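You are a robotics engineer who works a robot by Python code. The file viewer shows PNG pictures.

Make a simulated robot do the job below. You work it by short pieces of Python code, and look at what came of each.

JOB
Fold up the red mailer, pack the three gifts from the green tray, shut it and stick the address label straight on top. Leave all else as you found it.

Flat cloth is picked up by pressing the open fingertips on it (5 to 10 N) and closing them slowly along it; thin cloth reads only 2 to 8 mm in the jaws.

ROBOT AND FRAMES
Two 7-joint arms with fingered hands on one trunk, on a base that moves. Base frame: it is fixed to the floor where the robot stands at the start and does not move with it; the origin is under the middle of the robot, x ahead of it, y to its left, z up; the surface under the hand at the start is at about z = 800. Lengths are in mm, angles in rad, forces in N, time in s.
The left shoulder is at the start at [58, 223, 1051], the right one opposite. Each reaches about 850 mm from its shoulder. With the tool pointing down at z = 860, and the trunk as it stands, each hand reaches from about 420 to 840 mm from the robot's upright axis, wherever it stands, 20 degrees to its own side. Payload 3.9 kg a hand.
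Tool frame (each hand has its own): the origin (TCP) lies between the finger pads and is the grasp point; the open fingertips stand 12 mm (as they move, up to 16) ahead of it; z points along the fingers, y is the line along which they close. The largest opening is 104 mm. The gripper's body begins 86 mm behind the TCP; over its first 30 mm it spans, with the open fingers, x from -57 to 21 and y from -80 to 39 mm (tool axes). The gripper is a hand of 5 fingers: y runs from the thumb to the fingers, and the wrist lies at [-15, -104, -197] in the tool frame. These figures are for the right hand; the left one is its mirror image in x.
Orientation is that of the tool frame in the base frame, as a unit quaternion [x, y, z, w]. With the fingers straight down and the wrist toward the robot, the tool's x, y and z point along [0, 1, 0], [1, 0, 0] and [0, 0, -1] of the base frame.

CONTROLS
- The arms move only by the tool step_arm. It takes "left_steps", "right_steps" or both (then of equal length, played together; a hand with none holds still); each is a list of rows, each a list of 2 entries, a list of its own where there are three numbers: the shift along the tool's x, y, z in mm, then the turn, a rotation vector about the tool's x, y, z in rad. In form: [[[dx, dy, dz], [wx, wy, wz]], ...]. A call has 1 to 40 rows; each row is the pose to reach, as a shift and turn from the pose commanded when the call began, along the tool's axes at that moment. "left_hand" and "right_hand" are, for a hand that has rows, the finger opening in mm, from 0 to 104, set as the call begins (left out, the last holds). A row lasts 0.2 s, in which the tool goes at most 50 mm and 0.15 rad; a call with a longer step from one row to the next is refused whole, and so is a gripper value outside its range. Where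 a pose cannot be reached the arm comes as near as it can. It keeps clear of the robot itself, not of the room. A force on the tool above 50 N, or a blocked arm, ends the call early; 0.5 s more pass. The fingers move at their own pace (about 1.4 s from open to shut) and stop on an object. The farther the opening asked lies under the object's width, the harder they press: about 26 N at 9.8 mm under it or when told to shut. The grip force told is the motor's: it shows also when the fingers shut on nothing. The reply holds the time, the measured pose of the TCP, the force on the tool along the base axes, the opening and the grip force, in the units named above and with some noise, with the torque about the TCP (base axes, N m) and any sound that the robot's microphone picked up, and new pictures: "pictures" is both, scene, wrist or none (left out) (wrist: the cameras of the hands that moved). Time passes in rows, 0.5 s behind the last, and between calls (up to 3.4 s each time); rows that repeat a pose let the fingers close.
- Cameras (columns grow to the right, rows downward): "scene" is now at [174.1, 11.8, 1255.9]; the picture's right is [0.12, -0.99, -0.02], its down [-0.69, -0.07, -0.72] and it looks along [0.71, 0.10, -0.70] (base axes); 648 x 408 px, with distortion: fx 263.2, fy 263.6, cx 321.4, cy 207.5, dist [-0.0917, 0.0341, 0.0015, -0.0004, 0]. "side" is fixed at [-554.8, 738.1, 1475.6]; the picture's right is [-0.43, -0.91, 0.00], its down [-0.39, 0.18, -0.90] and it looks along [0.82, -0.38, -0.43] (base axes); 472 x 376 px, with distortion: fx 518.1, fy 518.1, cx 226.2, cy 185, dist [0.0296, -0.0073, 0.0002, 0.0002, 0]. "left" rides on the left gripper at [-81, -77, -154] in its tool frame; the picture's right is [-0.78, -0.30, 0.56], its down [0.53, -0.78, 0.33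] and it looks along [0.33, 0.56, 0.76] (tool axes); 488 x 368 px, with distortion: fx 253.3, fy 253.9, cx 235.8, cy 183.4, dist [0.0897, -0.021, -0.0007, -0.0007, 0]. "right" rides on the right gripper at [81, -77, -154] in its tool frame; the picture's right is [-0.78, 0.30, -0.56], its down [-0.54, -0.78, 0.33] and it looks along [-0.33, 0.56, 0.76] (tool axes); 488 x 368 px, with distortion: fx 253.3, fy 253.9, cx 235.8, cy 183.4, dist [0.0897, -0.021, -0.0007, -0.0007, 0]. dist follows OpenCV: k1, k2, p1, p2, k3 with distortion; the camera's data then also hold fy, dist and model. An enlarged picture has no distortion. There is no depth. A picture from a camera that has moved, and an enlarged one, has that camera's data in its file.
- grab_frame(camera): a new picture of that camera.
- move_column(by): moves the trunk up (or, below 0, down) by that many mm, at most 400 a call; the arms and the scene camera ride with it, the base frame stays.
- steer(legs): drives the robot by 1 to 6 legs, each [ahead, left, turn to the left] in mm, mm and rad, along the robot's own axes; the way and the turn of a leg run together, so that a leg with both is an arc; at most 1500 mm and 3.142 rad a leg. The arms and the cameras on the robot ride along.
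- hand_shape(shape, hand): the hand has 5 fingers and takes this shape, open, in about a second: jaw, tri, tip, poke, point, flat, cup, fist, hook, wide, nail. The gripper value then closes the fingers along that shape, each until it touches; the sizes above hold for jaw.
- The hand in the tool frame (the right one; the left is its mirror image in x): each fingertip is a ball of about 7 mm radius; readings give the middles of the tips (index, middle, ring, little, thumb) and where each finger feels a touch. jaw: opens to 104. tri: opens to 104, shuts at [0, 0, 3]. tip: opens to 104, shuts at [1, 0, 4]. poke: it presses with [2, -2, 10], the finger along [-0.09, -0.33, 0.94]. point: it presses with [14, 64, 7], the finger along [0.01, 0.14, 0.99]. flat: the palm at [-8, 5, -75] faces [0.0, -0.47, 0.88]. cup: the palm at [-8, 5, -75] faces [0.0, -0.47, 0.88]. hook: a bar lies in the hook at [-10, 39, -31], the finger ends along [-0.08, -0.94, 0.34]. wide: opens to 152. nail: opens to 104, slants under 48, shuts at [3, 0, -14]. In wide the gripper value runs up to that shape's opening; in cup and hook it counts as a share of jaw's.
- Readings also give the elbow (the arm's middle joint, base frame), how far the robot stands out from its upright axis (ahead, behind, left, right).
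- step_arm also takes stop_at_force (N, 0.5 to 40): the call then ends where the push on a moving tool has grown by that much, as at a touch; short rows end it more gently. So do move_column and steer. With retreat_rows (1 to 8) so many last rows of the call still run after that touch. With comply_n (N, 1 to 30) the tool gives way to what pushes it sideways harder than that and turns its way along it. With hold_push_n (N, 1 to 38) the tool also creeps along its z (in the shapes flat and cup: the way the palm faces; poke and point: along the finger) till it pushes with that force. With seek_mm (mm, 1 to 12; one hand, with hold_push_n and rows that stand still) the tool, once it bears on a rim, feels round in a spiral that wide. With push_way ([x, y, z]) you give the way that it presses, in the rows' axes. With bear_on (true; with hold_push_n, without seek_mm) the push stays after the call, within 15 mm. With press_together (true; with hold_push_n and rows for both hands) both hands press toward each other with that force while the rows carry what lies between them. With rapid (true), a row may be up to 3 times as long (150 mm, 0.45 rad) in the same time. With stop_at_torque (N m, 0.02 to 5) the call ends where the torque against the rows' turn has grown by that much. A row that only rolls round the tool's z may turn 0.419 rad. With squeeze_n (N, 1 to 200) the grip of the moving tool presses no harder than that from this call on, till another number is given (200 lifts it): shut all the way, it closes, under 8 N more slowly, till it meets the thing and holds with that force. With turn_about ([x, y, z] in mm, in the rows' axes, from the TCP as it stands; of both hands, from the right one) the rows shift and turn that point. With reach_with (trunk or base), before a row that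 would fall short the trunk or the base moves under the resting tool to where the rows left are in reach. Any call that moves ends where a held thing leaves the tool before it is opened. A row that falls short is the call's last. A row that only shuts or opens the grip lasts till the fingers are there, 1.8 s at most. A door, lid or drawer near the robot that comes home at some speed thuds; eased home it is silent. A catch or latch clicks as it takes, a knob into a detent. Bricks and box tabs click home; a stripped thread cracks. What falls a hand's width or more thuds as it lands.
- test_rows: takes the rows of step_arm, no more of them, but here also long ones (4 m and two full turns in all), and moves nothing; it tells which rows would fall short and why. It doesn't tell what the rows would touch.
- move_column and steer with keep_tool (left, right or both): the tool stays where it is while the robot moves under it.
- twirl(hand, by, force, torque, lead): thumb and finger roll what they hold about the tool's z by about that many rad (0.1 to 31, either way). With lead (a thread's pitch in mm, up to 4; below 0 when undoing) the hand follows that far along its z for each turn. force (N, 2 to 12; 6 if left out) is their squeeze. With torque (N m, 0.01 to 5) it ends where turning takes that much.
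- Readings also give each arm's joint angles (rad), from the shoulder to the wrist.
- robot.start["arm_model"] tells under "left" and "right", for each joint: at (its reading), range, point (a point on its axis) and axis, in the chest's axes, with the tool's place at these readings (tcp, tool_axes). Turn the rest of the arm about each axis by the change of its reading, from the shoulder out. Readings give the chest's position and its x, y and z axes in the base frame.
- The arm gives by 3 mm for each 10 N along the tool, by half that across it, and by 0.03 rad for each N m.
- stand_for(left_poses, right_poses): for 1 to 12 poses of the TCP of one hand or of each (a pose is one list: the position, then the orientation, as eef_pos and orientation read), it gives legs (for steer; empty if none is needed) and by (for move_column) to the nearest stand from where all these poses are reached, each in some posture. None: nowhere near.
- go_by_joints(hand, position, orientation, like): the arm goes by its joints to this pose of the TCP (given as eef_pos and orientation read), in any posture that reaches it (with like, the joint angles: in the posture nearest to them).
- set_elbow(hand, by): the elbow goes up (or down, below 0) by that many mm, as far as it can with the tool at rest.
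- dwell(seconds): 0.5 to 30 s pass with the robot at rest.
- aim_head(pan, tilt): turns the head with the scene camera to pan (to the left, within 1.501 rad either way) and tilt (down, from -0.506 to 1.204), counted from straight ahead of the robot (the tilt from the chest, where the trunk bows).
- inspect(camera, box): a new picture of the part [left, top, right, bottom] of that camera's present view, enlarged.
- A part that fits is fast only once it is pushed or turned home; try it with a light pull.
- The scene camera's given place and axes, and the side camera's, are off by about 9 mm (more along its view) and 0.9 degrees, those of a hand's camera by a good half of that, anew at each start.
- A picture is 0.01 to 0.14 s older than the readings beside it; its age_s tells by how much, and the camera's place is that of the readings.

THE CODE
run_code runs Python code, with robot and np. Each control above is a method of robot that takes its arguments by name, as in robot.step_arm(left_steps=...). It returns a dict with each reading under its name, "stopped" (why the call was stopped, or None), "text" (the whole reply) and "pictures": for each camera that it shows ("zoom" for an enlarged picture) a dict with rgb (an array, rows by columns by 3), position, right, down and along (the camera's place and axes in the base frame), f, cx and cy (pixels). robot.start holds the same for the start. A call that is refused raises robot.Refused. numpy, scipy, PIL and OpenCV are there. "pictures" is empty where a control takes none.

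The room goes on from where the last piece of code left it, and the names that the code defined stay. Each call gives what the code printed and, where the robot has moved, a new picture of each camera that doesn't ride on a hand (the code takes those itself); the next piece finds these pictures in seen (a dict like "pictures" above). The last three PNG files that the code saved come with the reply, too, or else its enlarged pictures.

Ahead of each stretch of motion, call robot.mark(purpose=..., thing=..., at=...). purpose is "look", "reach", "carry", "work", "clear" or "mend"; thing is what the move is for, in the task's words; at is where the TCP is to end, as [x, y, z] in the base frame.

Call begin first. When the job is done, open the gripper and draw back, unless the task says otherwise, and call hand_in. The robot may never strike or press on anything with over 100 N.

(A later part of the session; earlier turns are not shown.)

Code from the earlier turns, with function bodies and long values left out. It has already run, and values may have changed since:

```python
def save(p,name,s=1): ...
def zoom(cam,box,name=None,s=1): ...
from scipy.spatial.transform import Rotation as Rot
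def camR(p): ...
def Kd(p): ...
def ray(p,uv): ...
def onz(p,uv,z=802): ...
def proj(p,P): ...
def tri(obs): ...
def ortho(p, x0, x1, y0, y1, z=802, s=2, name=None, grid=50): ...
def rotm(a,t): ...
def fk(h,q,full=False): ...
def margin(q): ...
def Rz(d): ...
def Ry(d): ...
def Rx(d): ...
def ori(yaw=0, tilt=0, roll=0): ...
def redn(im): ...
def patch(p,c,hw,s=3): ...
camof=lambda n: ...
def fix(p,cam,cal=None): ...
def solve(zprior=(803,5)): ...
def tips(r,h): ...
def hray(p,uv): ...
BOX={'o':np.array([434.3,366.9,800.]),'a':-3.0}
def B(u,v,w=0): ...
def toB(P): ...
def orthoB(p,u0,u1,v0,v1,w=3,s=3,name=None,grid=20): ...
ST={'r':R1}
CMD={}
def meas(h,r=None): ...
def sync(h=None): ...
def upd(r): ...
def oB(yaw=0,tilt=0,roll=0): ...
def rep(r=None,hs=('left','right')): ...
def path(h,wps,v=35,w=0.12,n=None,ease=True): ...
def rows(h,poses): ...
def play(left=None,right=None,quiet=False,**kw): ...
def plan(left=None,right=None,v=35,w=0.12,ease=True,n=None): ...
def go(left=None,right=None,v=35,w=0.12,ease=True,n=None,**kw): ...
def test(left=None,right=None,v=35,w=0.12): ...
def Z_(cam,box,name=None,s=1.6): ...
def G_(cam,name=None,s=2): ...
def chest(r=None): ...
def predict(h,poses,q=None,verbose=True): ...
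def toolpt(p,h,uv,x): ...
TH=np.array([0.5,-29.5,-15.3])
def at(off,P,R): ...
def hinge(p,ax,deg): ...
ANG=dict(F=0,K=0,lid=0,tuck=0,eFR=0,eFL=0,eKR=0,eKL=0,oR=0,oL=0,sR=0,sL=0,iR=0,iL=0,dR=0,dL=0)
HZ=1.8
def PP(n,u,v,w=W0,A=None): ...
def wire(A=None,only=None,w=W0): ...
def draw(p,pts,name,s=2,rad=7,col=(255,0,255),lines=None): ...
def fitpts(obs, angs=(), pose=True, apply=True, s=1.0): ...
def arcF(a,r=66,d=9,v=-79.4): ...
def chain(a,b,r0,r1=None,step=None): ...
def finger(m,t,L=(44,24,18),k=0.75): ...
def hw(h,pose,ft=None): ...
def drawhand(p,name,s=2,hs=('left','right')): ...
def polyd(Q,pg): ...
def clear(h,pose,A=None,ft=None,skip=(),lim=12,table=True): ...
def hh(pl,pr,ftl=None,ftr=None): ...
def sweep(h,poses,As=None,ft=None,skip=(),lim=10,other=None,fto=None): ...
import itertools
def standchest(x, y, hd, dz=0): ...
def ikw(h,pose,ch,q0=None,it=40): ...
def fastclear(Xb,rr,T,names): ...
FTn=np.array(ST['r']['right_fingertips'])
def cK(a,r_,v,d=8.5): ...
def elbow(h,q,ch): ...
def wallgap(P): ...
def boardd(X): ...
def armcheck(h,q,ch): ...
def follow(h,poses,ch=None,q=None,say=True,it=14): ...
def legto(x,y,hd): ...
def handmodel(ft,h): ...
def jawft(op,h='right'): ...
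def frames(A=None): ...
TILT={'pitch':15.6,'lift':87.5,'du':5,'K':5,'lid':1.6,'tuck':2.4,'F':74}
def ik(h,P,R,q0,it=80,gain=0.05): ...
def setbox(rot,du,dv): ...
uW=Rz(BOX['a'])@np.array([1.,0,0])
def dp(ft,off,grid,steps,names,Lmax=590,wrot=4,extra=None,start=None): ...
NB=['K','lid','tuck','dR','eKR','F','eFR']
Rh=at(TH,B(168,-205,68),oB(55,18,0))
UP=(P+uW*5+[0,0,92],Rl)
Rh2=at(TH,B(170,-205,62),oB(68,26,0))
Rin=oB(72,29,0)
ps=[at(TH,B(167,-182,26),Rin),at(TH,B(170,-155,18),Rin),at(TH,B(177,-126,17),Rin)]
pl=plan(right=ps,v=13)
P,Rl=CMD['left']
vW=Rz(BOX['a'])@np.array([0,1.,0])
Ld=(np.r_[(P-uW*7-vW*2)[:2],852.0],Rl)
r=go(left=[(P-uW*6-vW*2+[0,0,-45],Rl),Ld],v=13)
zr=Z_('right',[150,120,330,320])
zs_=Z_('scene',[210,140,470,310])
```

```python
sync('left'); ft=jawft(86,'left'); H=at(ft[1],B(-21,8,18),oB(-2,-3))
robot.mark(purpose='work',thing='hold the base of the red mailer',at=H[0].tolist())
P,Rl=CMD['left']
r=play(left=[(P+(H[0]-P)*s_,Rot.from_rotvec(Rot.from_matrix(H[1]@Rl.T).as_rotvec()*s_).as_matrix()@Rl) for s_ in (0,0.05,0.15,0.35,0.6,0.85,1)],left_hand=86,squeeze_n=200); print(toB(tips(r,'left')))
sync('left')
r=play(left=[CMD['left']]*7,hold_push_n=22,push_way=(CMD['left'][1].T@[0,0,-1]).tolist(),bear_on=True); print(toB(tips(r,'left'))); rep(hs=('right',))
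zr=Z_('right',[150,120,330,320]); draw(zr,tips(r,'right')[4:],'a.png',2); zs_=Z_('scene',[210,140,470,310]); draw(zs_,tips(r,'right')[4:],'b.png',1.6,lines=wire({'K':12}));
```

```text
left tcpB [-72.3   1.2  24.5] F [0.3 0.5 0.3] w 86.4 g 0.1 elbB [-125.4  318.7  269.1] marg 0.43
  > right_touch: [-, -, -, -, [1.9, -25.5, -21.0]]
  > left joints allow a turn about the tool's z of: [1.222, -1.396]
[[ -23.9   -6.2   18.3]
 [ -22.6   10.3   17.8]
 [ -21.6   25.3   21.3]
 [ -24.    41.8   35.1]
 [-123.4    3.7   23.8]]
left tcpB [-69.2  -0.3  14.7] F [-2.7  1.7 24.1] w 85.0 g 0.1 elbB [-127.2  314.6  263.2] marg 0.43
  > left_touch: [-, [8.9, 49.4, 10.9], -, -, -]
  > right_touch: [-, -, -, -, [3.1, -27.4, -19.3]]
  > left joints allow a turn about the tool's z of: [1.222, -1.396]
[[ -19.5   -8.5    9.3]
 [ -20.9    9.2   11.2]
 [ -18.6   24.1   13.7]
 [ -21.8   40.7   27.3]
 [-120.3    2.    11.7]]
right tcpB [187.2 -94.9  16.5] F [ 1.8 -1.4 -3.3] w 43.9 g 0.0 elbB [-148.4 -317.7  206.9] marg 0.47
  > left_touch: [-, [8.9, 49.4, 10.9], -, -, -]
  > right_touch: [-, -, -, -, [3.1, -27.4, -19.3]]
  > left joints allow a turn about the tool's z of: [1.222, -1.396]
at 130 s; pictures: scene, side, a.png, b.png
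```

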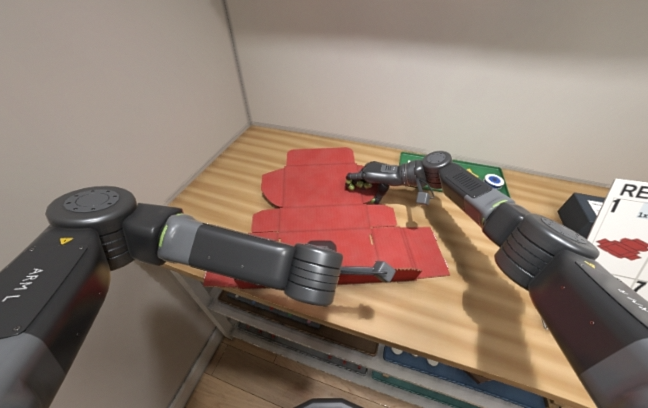

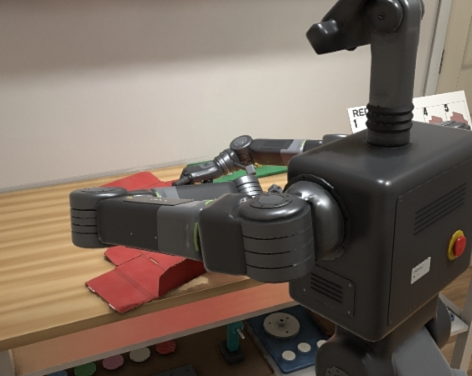

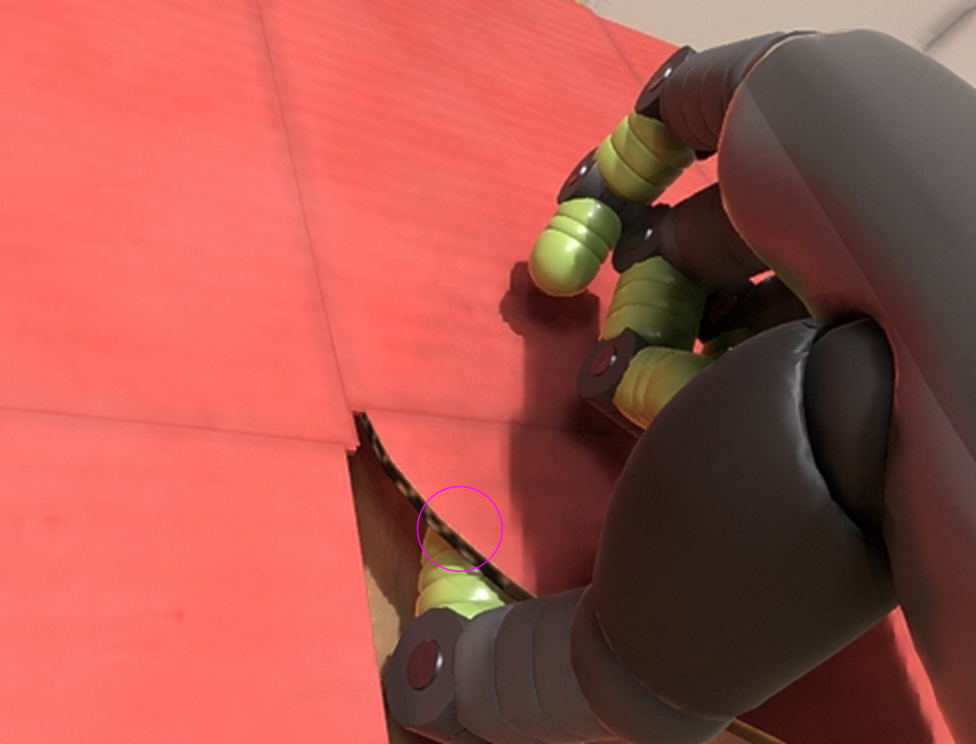

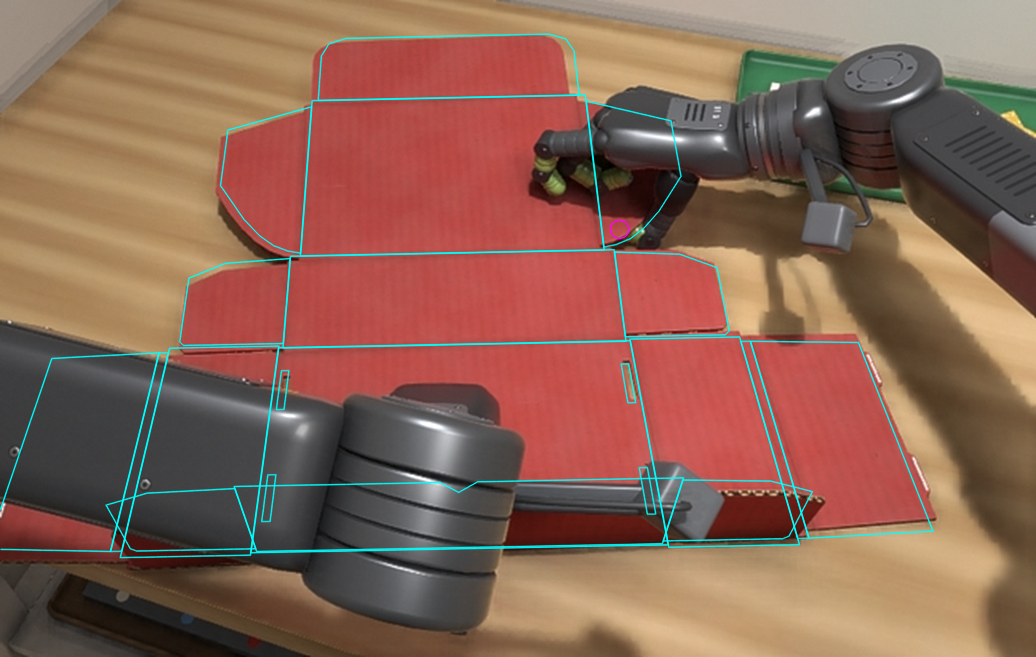

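```python
ANG.update(K=12,F=78)
fitpts([(zs_,(855,335),'iR',(71,-276)),(zs_,(935,519),'iR',(-71,-276)),(zs_,(627,379),'base',(40.5,-114.5)),(zs_,(282,393),'base',(40.5,114.5)),(zs_,(222,135),'dL',(272,176)),(zs_,(307,104),'lid',(301,110.7)),(zs_,(186,283),'eKL',(134.5,190)),(zs_,(714,264),'eKR',(134.5,-190)),(zs_,(824,499),'eFR',(-134.5,-190))],angs=['K','F'],s=1.6)
sync('right'); T0=toB(tips(r,'right')[4]); print(T0, np.hypot(T0[0]-76.5,T0[2]-HZ))
PATH1=[(25,100,-129,(70,38,-12)),(38,98,-128,(70,46,-27)),(50,96,-127,(77,48,-42)),(62,94,-126,(88,47,-55)),(75,92,-125,(96,44,-64)),(88,90,-124,(108,35,-72)),(100,88,-124,(125,18,-76))]
ps=[at(TH,cK(a,rr_,vv,9.5),oB(*g)) for a,rr_,vv,g in PATH1]
pl=plan(right=ps[:4],v=14,w=0.09); follow('right',pl['right']); test(right=ps)
robot.mark(purpose='work',thing='fold up the back wall of the red mailer',at=ps[-1][0].tolist())
r=play(**pl); print(toB(tips(r,'right')[4]),r['left_force'],armcheck('right',np.array(r['right_joint angles']),chest()))
ANG['K']=62
zr=G_('right'); draw(zr,tips(r,'right')[4:],'a.png',2,lines=wire()); zs_=Z_('scene',[200,90,480,310]); draw(zs_,tips(r,'right')[4:],'b.png',1.6,lines=wire());
```

```text
box [434.1 333.8 800. ] 17.87 {'K': 11.3, 'F': 78.9} res [0.4 0.8 1.2 1.1 0.1 1.1 0.2 0.7 1.2]
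[ 172.4 -127.7   14.5] 96.74473510104593
right margin min 0.43 at 6 room gap min 35 at 15 q [0.95, 0.55, -0.81, 1.07, 2.42, -1.18, -2.53]
every row is in reach
right fingertips at the last pose, as now bent (base frame): [[486.0, 258.0, 895.0], [508.0, 218.0, 910.0], [511.0, 213.0, 927.0], [511.0, 208.0, 939.0], [541.0, 237.0, 891.0]]
right tcpB [119.5 -96.3  91. ] F [ 3.2 -1.2 -1. ] w 44.1 g 0.0 elbB [-217.9 -371.9  148.7] marg 0.46
  > left_touch: [-, [8.8, 50.6, 11.5], -, -, -]
  > right_touch: [-, -, -, -, [1.0, -25.1, -19.1]]
  > right joints allow a turn about the tool's z of: [2.443, -1.222]
[ 127.5 -127.5   82.3] [-8.3, 0.2, 23.3] 35.261115155282255
at 134 s; pictures: scene, side, a.png, b.png
```

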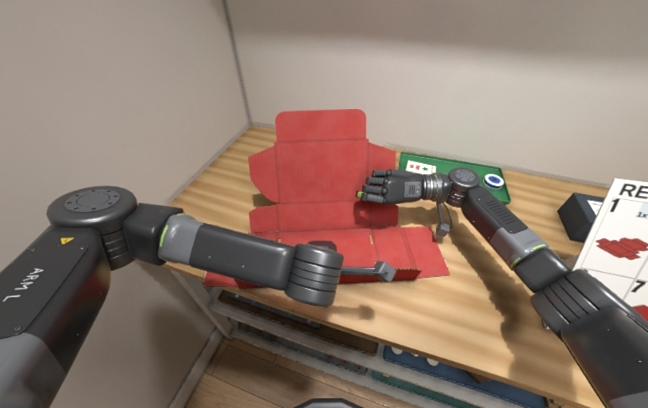

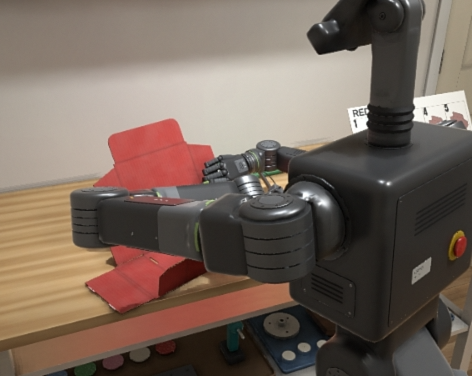

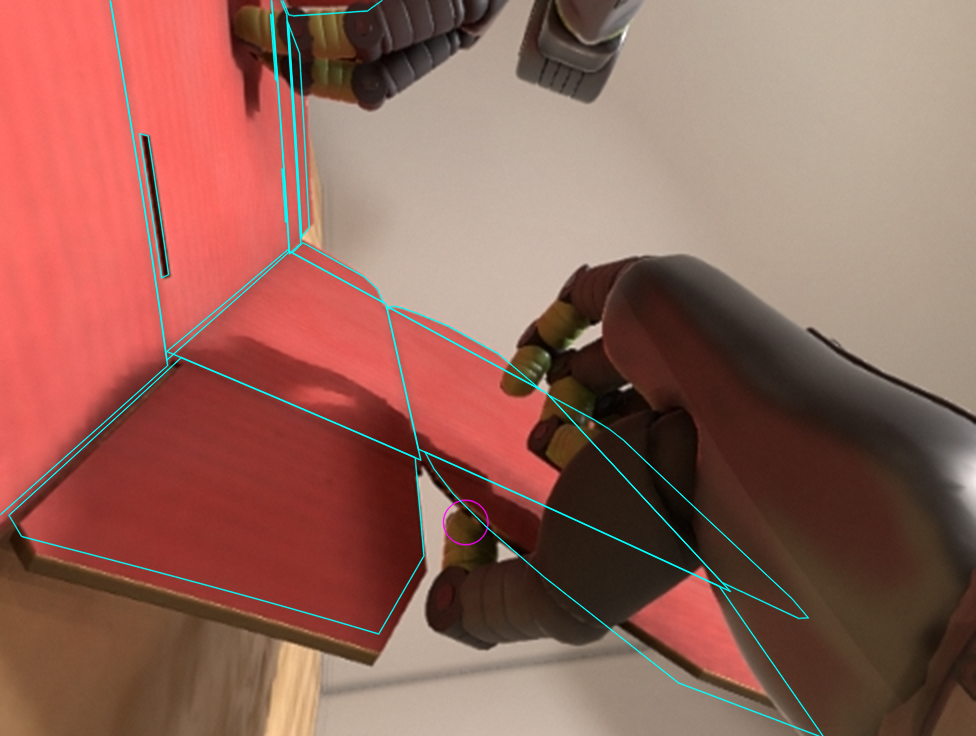

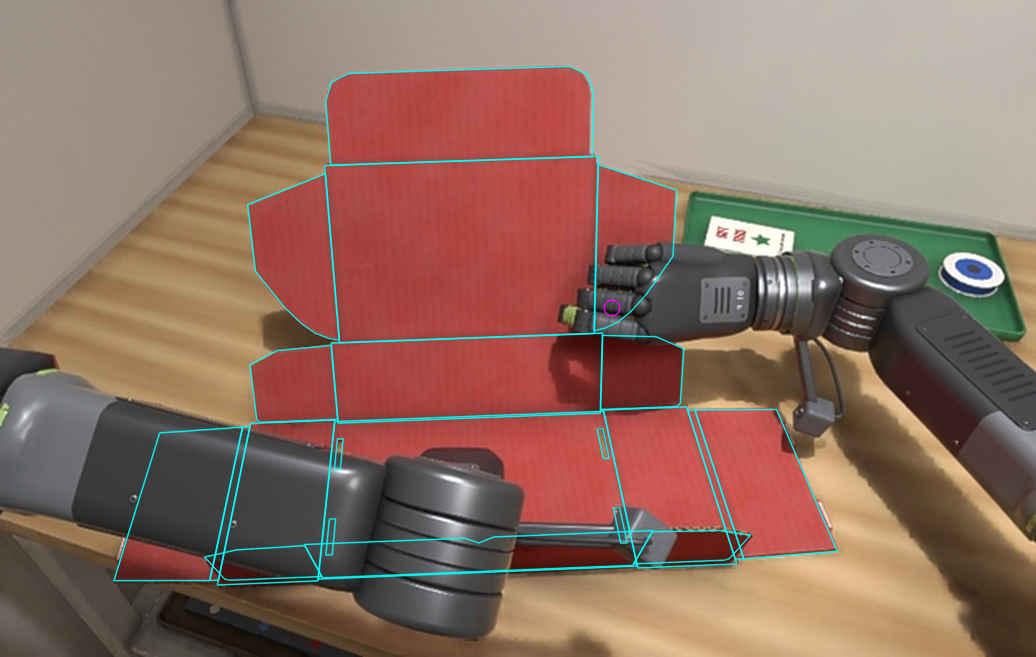

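```python
Lnow=meas('left'); ch=chest(); sh=toB(ch[0]+ch[1]@np.array([38,-223,0]))
for K_ in (120,125,130,135): print(K_,end=' '); sweep('left',[Lnow],[{'K':K_}],skip=('idxT','midT','ringT','thT','idx','mid'),lim=10)
XL,rL,nL=hw('left',Lnow); XLb=toB(XL)
gridT=list(itertools.product(range(75,151,15),range(-10,61,10),range(-95,-19,15)))
RS=np.array([ori(*g) for g in gridT]); QS=Rot.from_matrix(RS).as_quat(); Dq=2*np.arccos(np.clip(np.abs(QS@QS.T),0,1))
opts=[(92,-125),(115,-143),(145,-160),(175,-163),(190,-160)]
Am,nm=handmodel(FTn,'right'); As=Am[np.linalg.norm(Am[:,:3]-TH,axis=1)>12]
for a in (100,115,130):
    T=frames({'K':a}); n_=np.array([-np.sin(np.radians(a)),0,np.cos(np.radians(a))])
    for rr_,vv in opts:
        c=toB(cK(a,rr_,vv,9.5)); res=[]
        for g,Rm in zip(gridT,RS):
            if Rm[:,1]@n_<0.3: continue
            Xb=(As[:,:3]-TH)@Rm.T+c
            if np.linalg.norm(Xb[0]-sh)>600 or Xb[0,2]<60: continue
            d=fastclear(Xb,As[:,3],T,NB).min()
            if d>-6: res.append((round(float(d),1),g))
        res.sort(reverse=True); print(a,rr_,vv,len(res),res[:5])
```

```text
120 left {'ring/base': (9.9, 0)} hands 
125 left {'ring/base': (9.9, 0)} hands 
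130 left {'wrist/tuck': (9.0, 0), 'ring/base': (9.9, 0)} hands 
135 left {'wrist/tuck': (-10.6, 0), 'palm/lid': (1.5, 0), 'ring/lid': (8.8, 0), 'ring/base': (9.9, 0)} hands 
100 92 -125 36 [(6.2, (150, 10, -80)), (6.1, (135, 20, -80)), (5.3, (150, 0, -80)), (5.1, (120, 30, -80)), (4.2, (135, 10, -80))]
100 115 -143 74 [(7.9, (105, 60, -95)), (6.2, (150, 10, -80)), (6.1, (135, 20, -80)), (5.6, (120, 50, -95)), (5.6, (105, 50, -95))]
100 145 -160 81 [(8.7, (120, 50, -95)), (8.6, (150, 20, -95)), (7.9, (105, 60, -95)), (7.8, (135, 30, -95)), (7.0, (120, 40, -95))]
100 175 -163 139 [(9.4, (135, 40, -80)), (9.4, (135, 40, -95)), (8.8, (150, 20, -80)), (8.7, (120, 50, -95)), (8.6, (150, 20, -95))]
100 190 -160 158 [(10.2, (150, 30, -65)), (10.2, (120, 60, -95)), (10.1, (150, 30, -80)), (9.9, (150, 20, -35)), (9.4, (150, 20, -50))]
115 92 -125 9 [(-1.6, (150, -10, -80)), (-3.2, (135, 0, -80)), (-3.3, (150, 0, -80)), (-3.3, (135, -10, -80)), (-4.3, (135, 10, -80))]
115 115 -143 26 [(1.2, (90, 60, -95)), (1.2, (75, 60, -95)), (1.1, (105, 60, -95)), (-1.1, (120, 50, -95)), (-1.1, (105, 50, -95))]
115 145 -160 57 [(4.8, (90, 60, -95)), (4.6, (120, 30, -95)), (4.6, (105, 50, -95)), (4.0, (135, 20, -95)), (3.8, (150, 0, -95))]
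115 175 -163 144 [(9.4, (120, 60, -95)), (9.1, (150, 30, -95)), (9.0, (135, 50, -95)), (8.8, (150, 40, -95)), (8.7, (135, 40, -95))]
115 190 -160 166 [(10.9, (135, 60, -95)), (10.3, (150, 40, -95)), (10.3, (150, 20, -20)), (10.3, (135, 60, -80)), (10.2, (150, 40, -80))]
130 92 -125 0 []
130 115 -143 2 [(-5.2, (135, 50, -50)), (-5.4, (120, 50, -50))]
130 145 -160 26 [(3.3, (135, 60, -95)), (2.3, (150, 40, -95)), (2.2, (135, 50, -95)), (1.0, (150, 40, -35)), (-0.2, (150, 30, -95))]
130 175 -163 129 [(9.9, (150, 60, -95)), (9.0, (150, 60, -80)), (8.7, (150, 30, -20)), (8.2, (150, 40, -50)), (8.0, (150, 40, -35))]
130 190 -160 144 [(9.9, (150, 60, -95)), (9.6, (150, 20, -20)), (9.4, (150, 50, -95)), (9.4, (150, 10, -20)), (9.3, (135, 60, -95))]
at 134 s; pictures: none, as the robot has not moved
```

```python
gridT=list(itertools.product(range(80,161,10),range(0,61,10),range(-85,-9,15)))
RS=np.array([ori(*g) for g in gridT]); QS=Rot.from_matrix(RS).as_quat(); Dq=2*np.arccos(np.clip(np.abs(QS@QS.T),0,1))
stp=[(74,94,-127),(86,106,-136),(97,130,-149),(108,158,-159),(120,176,-161),(131,180,-161)]
qn=np.array(ST['r']['right_joint angles']); C=[];INFO=[]
for a,rr_,vv in stp:
    T=frames({'K':a}); n_=np.array([-np.sin(np.radians(a)),0,np.cos(np.radians(a))]); cW=cK(a,rr_,vv,9.5); c=toB(cW); cs=[];inf=[]
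    for g,Rm in zip(gridT,RS):
        Xb=(As[:,:3]-TH)@Rm.T+c; cost=99; I=None
        if Rm[:,1]@n_>0.35 and np.linalg.norm(Xb[0]-sh)<600 and Xb[0,2]>60:
            d=fastclear(Xb,As[:,3],T,NB).min()
            if d>-1:
                q,m=ikw('right',at(TH,cW,oB(*g)),ch,qn,25)
                if m>0.1:
                    gp=armcheck('right',q,ch); hd=(np.linalg.norm(Xb[::3,None]-XLb[::3],axis=2)-As[::3,3,None]-rL[::3]).min()
                    cost=max(0,5-d)*0.05+max(0,0.35-m)*2+max(0,35-gp)*0.03+max(0,25-hd)*0.05; I=(round(float(d),1),round(float(m),2),round(gp),round(float(hd)))
        cs.append(cost);inf.append(I)
    C.append(cs);INFO.append(inf)
C=np.array(C); q0=Rot.from_matrix(ori(88,47,-55)).as_quat(); acc=C[0]+4*(2*np.arccos(np.clip(np.abs(QS@q0),0,1)))**2; bk=[]
for i in range(1,len(C)):
    M=acc[:,None]+4*Dq**2; bk.append(M.argmin(0)); acc=M.min(0)+C[i]
j=acc.argmin(); seq=[j]
for b in bk[::-1]: j=b[j]; seq.append(j)
PATH2=[]
for i,j in enumerate(seq[::-1]): print(stp[i],gridT[j],INFO[i][j]); PATH2.append((*stp[i],gridT[j]))
```

```text
(74, 94, -127) (100, 40, -70) (2.9, 0.35, 44, 99)
(86, 106, -136) (120, 30, -70) (5.1, 0.33, 42, 106)
(97, 130, -149) (140, 10, -70) (5.2, 0.37, 34, 112)
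(108, 158, -159) (150, 0, -85) (4.8, 0.31, 43, 101)
(120, 176, -161) (140, 10, -85) (4.6, 0.35, 36, 70)
(131, 180, -161) (140, 10, -85) (4.1, 0.35, 38, 56)
at 134 s; pictures: none, as the robot has not moved
```

```python
PATH2=[(74,94,-127,(100,40,-66)),(86,106,-135,(120,28,-72)),(97,130,-147,(137,14,-77)),(108,158,-157,(143,8,-82)),(120,175,-159,(141,10,-85)),(131,179,-159,(140,10,-85))]
ps=[at(TH,cK(a,rr_,vv,9.5),oB(*g)) for a,rr_,vv,g in PATH2]
sync('right'); pl=plan(right=ps[:4],v=16,w=0.09); q=follow('right',pl['right']); print(toB(elbow('right',q,ch)))
robot.mark(purpose='work',thing='fold up the back wall of the red mailer',at=ps[-1][0].tolist())
r=play(**pl); print(toB(tips(r,'right')[4]),r['left_force'],armcheck('right',np.array(r['right_joint angles']),chest()))
ANG['K']=108
zr=G_('right'); draw(zr,tips(r,'right')[4:],'a.png',2,lines=wire()); zs_=Z_('scene',[200,90,480,310]); draw(zs_,tips(r,'right')[4:],'b.png',1.6,lines=wire());
```

```text
right margin min 0.28 at 8 room gap min 35 at 0 q [0.66, 0.42, -0.1, 1.44, 1.98, -1.73, -2.62]
[-266.4 -345.7   85. ]
right tcpB [  19.7 -127.4  151.9] F [1.  0.2 1.1] w 43.9 g 0.0 elbB [-269.6 -413.3  139.8] marg 0.21
  > left_touch: [-, [9.2, 52.5, 12.8], -, -, -]
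  > right_touch: [-, -, -, -, [2.7, -24.6, -16.9]]
  > right joints allow a turn about the tool's z of: [3.142, -0.524]
[  38.8 -154.7  151.5] [-7.2, 2.0, 21.7] 24.609467864764568
at 137 s; pictures: scene, side, a.png, b.png
```

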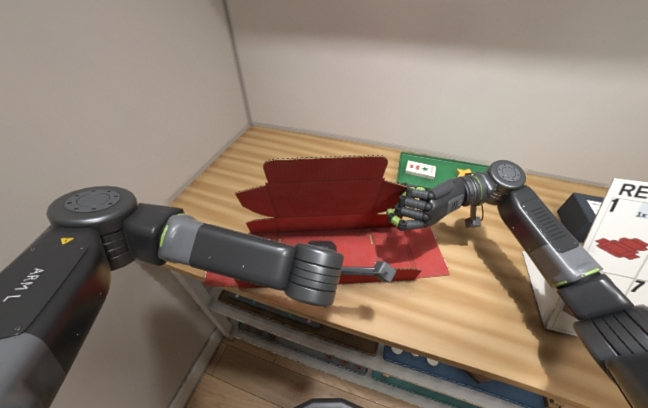

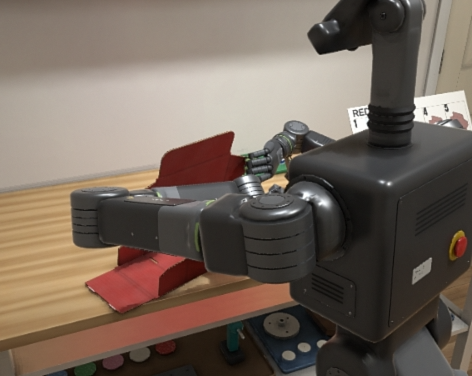

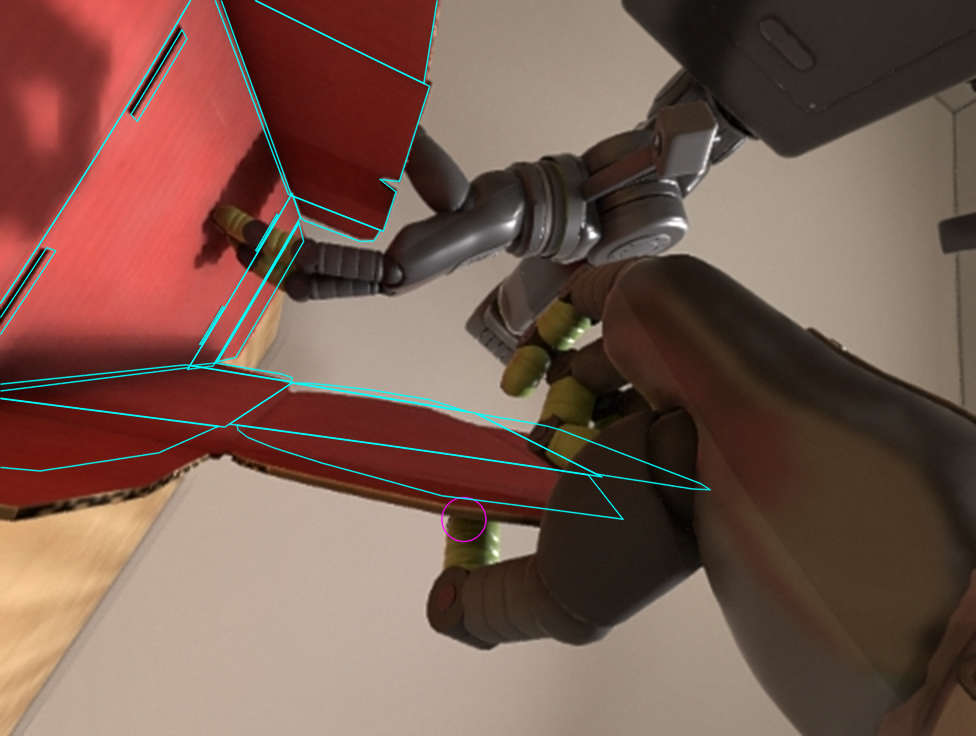

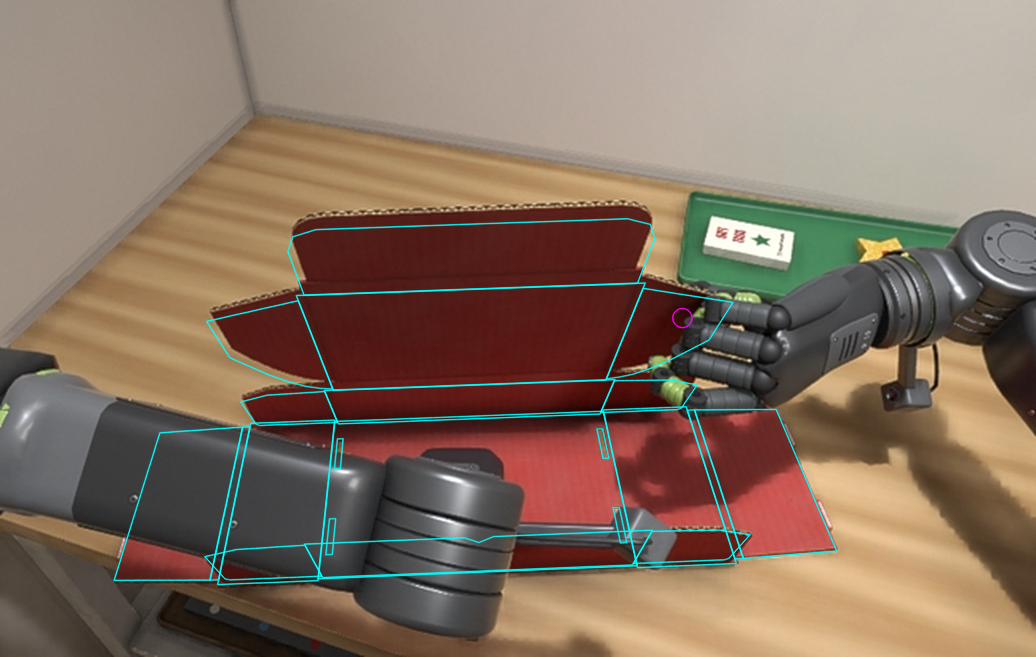

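```python
def follow2(h,poses):
    ch=chest(); q=np.array(ST['r'][h+'_joint angles']); o=[]
    for p in poses:
        q,m=ikw(h,p,ch,q,20); o.append('%.2f/%.0f'%(m,armcheck(h,q,ch)))
    print(' '.join(o),toB(elbow(h,q,ch)))
print(r['right_joint angles'])
for gs in [[(141,10,-85),(140,10,-85)],[(145,8,-75),(148,8,-68)],[(147,5,-80),(150,0,-80)]]:
    ps=[at(TH,cK(a,rr_,vv,9.5),oB(*g)) for (a,rr_,vv),g in zip([(120,175,-159),(133,179,-159)],gs)]
    pl=plan(right=ps,v=14); follow2('right',pl['right']); sweep('right',ps,[{'K':118},{'K':131}],skip=('thT',),lim=5,other=Lnow)
```

```text
[0.777, 0.698, -0.527, 1.438, 2.311, -1.459, -2.794]
0.33/40 0.29/49 0.28/49 0.29/49 0.29/50 0.29/49 0.29/49 [-340.  -340.5   45.9]
right {'th/dR': (-4.3, 1)} hands (55, 'cam', 'idx', 1)
0.35/37 0.33/42 0.33/42 0.32/43 0.32/44 0.31/44 0.30/45 0.30/45 [-306.9 -394.8   96. ]
right {'th/dR': (-3.5, 1)} hands (55, 'cam', 'idx', 1)
0.34/38 0.31/45 0.30/47 0.31/46 0.33/46 0.34/47 0.34/48 [-337.1 -364.9   60. ]
right {'th/dR': (-4.1, 1)} hands (55, 'cam', 'idx', 1)
at 137 s; pictures: none, as the robot has not moved
```

```python
ps=[at(TH,cK(a,rr_,vv,9.5),oB(*g)) for (a,rr_,vv),g in zip([(120,175,-158),(133,179,-157)],[(146,9,-70),(150,10,-58)])]
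pl=plan(right=ps,v=13); follow2('right',pl['right']); sweep('right',ps,[{'K':118},{'K':131}],skip=('thT',),lim=5,other=Lnow)
r=play(**pl); print(toB(tips(r,'right')[4]),r['left_force'],armcheck('right',np.array(r['right_joint angles']),chest()))
ANG['K']=131
zr=G_('right'); draw(zr,tips(r,'right')[4:],'a.png',2,lines=wire()); zs_=Z_('scene',[200,120,480,330]); draw(zs_,tips(r,'right')[4:],'b.png',1.6,lines=wire()); zd=Z_('side',[80,130,280,310]); draw(zd,[],'c.png',2,lines=wire());
```

```text
0.36/36 0.34/40 0.33/41 0.31/42 0.30/43 0.30/44 0.30/44 0.30/45 [-282.2 -416.4  134.1]
right {'th/dR': (-3.1, 1)} hands (54, 'cam', 'idx', 1)
right tcpB [ -59.7 -133.9  132.4] F [0.3 0.2 1.2] w 44.2 g 0.0 elbB [-278.5 -447.8  170.4] marg 0.45
  > left_touch: [-, [8.9, 52.2, 11.3], -, -, -]
  > right_touch: [-, -, -, -, [6.8, -24.9, -8.1]]
  > right joints allow a turn about the tool's z of: [2.618, -1.047]
[ -35.8 -156.7  137.1] [-6.9, 1.2, 20.2] 43.08519318961183
at 139 s; pictures: scene, side, a.png, b.png, c.png
```

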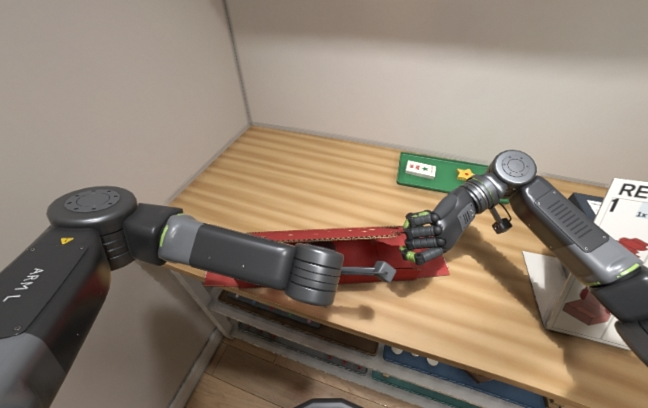

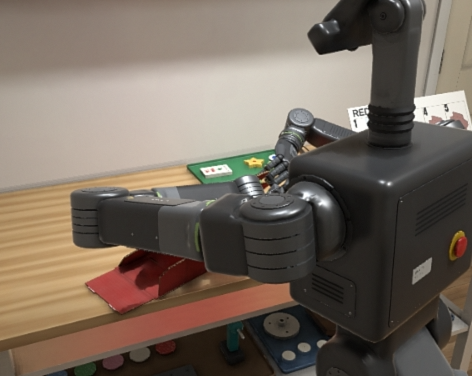

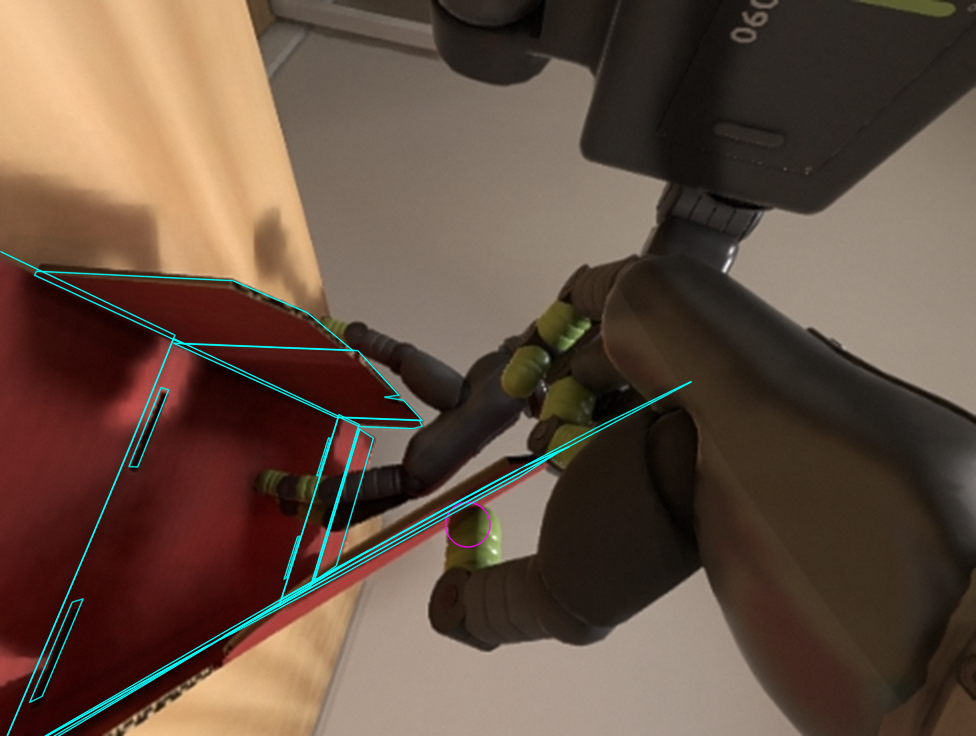

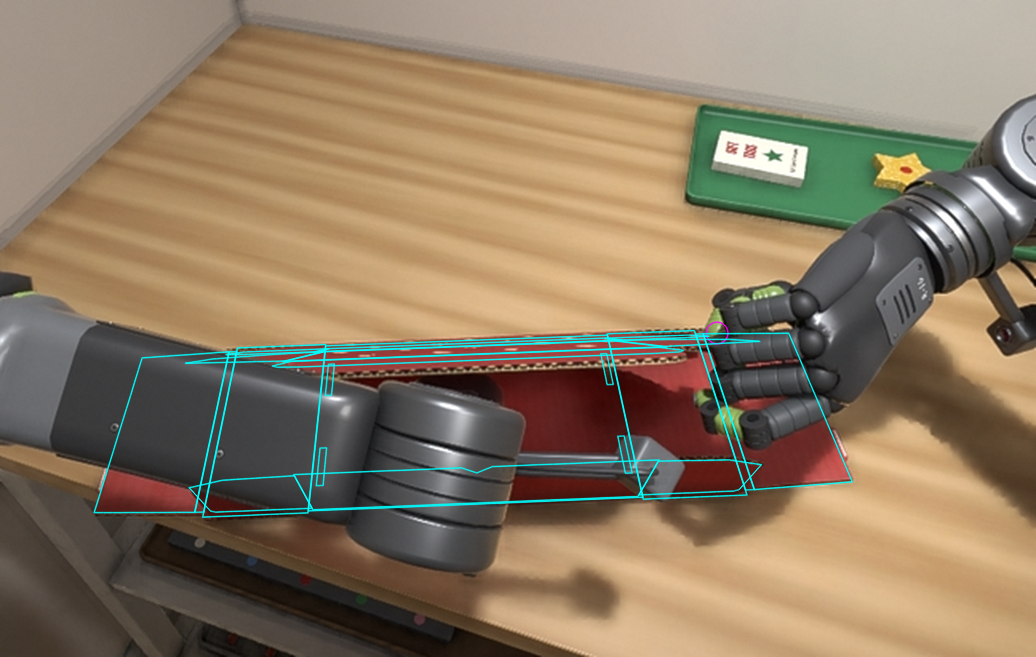

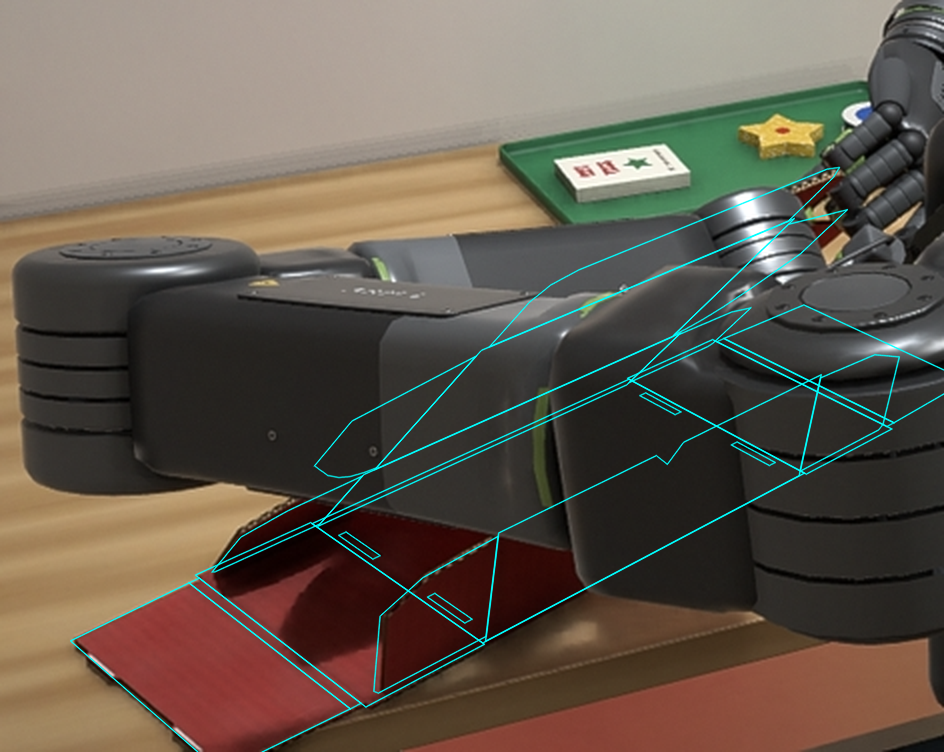

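```python
robot.mark(purpose='work',thing='crease the back wall of the red mailer',at=meas('right')[0].tolist())
upd(robot.dwell(seconds=7)); sync('right')
PB=[(120,175,-158,(146,9,-66)),(105,165,-159,(135,15,-68)),(90,155,-160,(118,28,-66)),(77,150,-162,(100,40,-60)),(66,148,-163,(90,45,-55))]
ps=[at(TH,cK(a,rr_,vv,9.5),oB(*g)) for a,rr_,vv,g in PB]
pl=plan(right=ps,v=20,w=0.1); follow2('right',pl['right']); sweep('right',ps,[{'K':p[0]} for p in PB],skip=('thT',),lim=5); sweep('right',ps[-1:],[{'K':76}],skip=('thT',),lim=8)
robot.mark(purpose='clear',thing='back wall of the red mailer',at=ps[-1][0].tolist())
r=play(**pl); print(toB(tips(r,'right')[4]),r['left_force'],armcheck('right',np.array(r['right_joint angles']),chest()))
ANG['K']=66
zr=G_('right'); draw(zr,tips(r,'right')[4:],'a.png',2,lines=wire()); zs_=Z_('scene',[200,90,480,310]); draw(zs_,tips(r,'right')[4:],'b.png',1.6,lines=wire());
```

```text
0.46/40 0.48/38 0.49/35 0.48/33 0.48/31 0.47/31 0.48/31 0.49/32 0.51/34 0.54/35 0.57/36 0.59/37 0.59/39 [-209.  -369.1  167.9]
right {'ring/dR': (-1.8, 1), 'th/dR': (1.9, 4), 'mid/dR': (3.4, 0)} hands 
right {'mid/dR': (-8.7, 0), 'lit/dR': (-8.6, 0), 'ring/dR': (-8.6, 0), 'midT/dR': (-7.0, 0), 'idxT/dR': (-5.8, 0), 'ringT/dR': (-5.2, 0), 'litT/dR': (-2.3, 0), 'idx/dR': (-1.0, 0), 'idx/lid': (2.4, 0), 'idxT/lid': (2.7, 0)} hands 
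right tcpB [ 138.1 -129.3  138.8] F [-0.2 -0.4 -0.4] w 43.8 g 0.1 elbB [-207.4 -370.6  166.5] marg 0.60
  > left_touch: [-, [9.6, 51.7, 12.4], -, -, -]
  > right joints allow a turn about the tool's z of: [2.269, -1.222]
[ 146.5 -161.4  132.1] [-6.2, 2.1, 22.3] 37.65760915381982
at 149 s; pictures: scene, side, a.png, b.png
```

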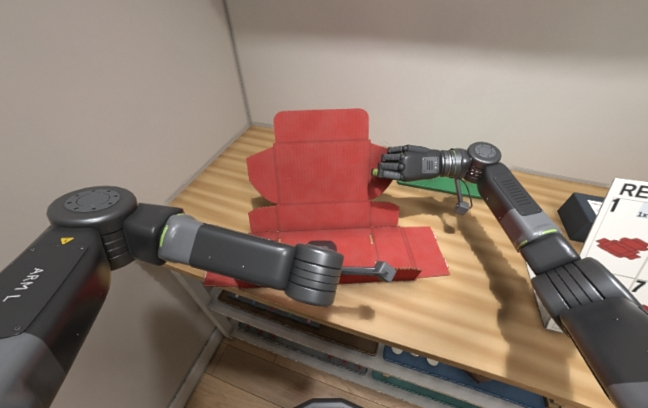

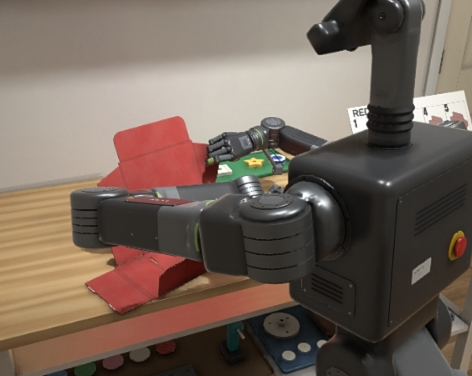

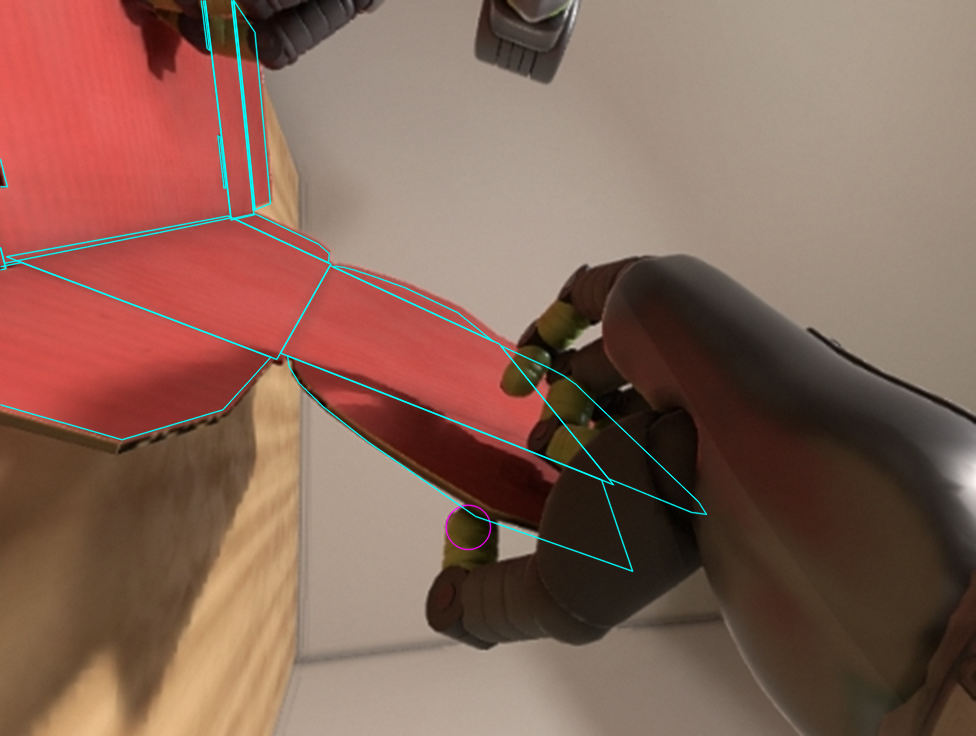

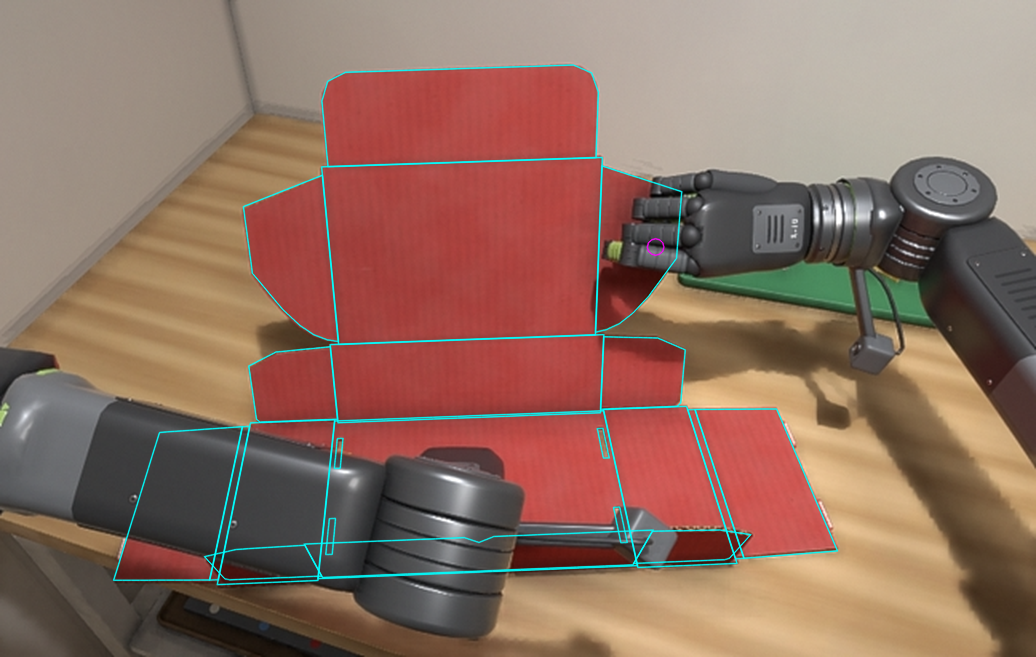

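```python
sync('right')
PB=[(62,146,-168,(90,45,-53)),(58,138,-182,(90,44,-48)),(58,120,-196,(90,42,-42))]
ps=[at(TH,cK(a,rr_,vv,9.5),oB(*g)) for a,rr_,vv,g in PB]
pl=plan(right=ps,v=10,w=0.1); follow2('right',pl['right']); sweep('right',ps,[{'K':66}]*3,skip=('thT',),lim=5)
r=play(**pl); print(toB(tips(r,'right')[4]),r['left_force'],armcheck('right',np.array(r['right_joint angles']),chest()))
ANG['K']=62
zr=G_('right'); draw(zr,tips(r,'right')[4:],'a.png',2,lines=wire()); zs_=Z_('scene',[200,90,480,310]); draw(zs_,tips(r,'right')[4:],'b.png',1.6,lines=wire());
```

```text
0.60/40 0.60/41 0.60/42 0.58/42 0.58/40 0.59/38 0.59/36 [-200.2 -368.3  177. ]
right {'ring/dR': (-8.4, 1), 'mid/dR': (-7.2, 1), 'lit/dR': (-2.8, 1), 'idxT/dR': (0.2, 2), 'midT/dR': (3.4, 1), 'idx/dR': (4.9, 2)} hands 
right tcpB [ 141.9 -162.7  105. ] F [ 0.9 -0.2 -0.3] w 43.8 g 0.0 elbB [-200.6 -370.8  174.8] marg 0.60
  > left_touch: [-, [9.0, 50.6, 11.8], -, -, -]
  > right joints allow a turn about the tool's z of: [1.92, -1.047]
[ 147.6 -195.3   97.7] [-5.1, 1.8, 23.1] 34.992600576221875
at 152 s; pictures: scene, side, a.png, b.png
```

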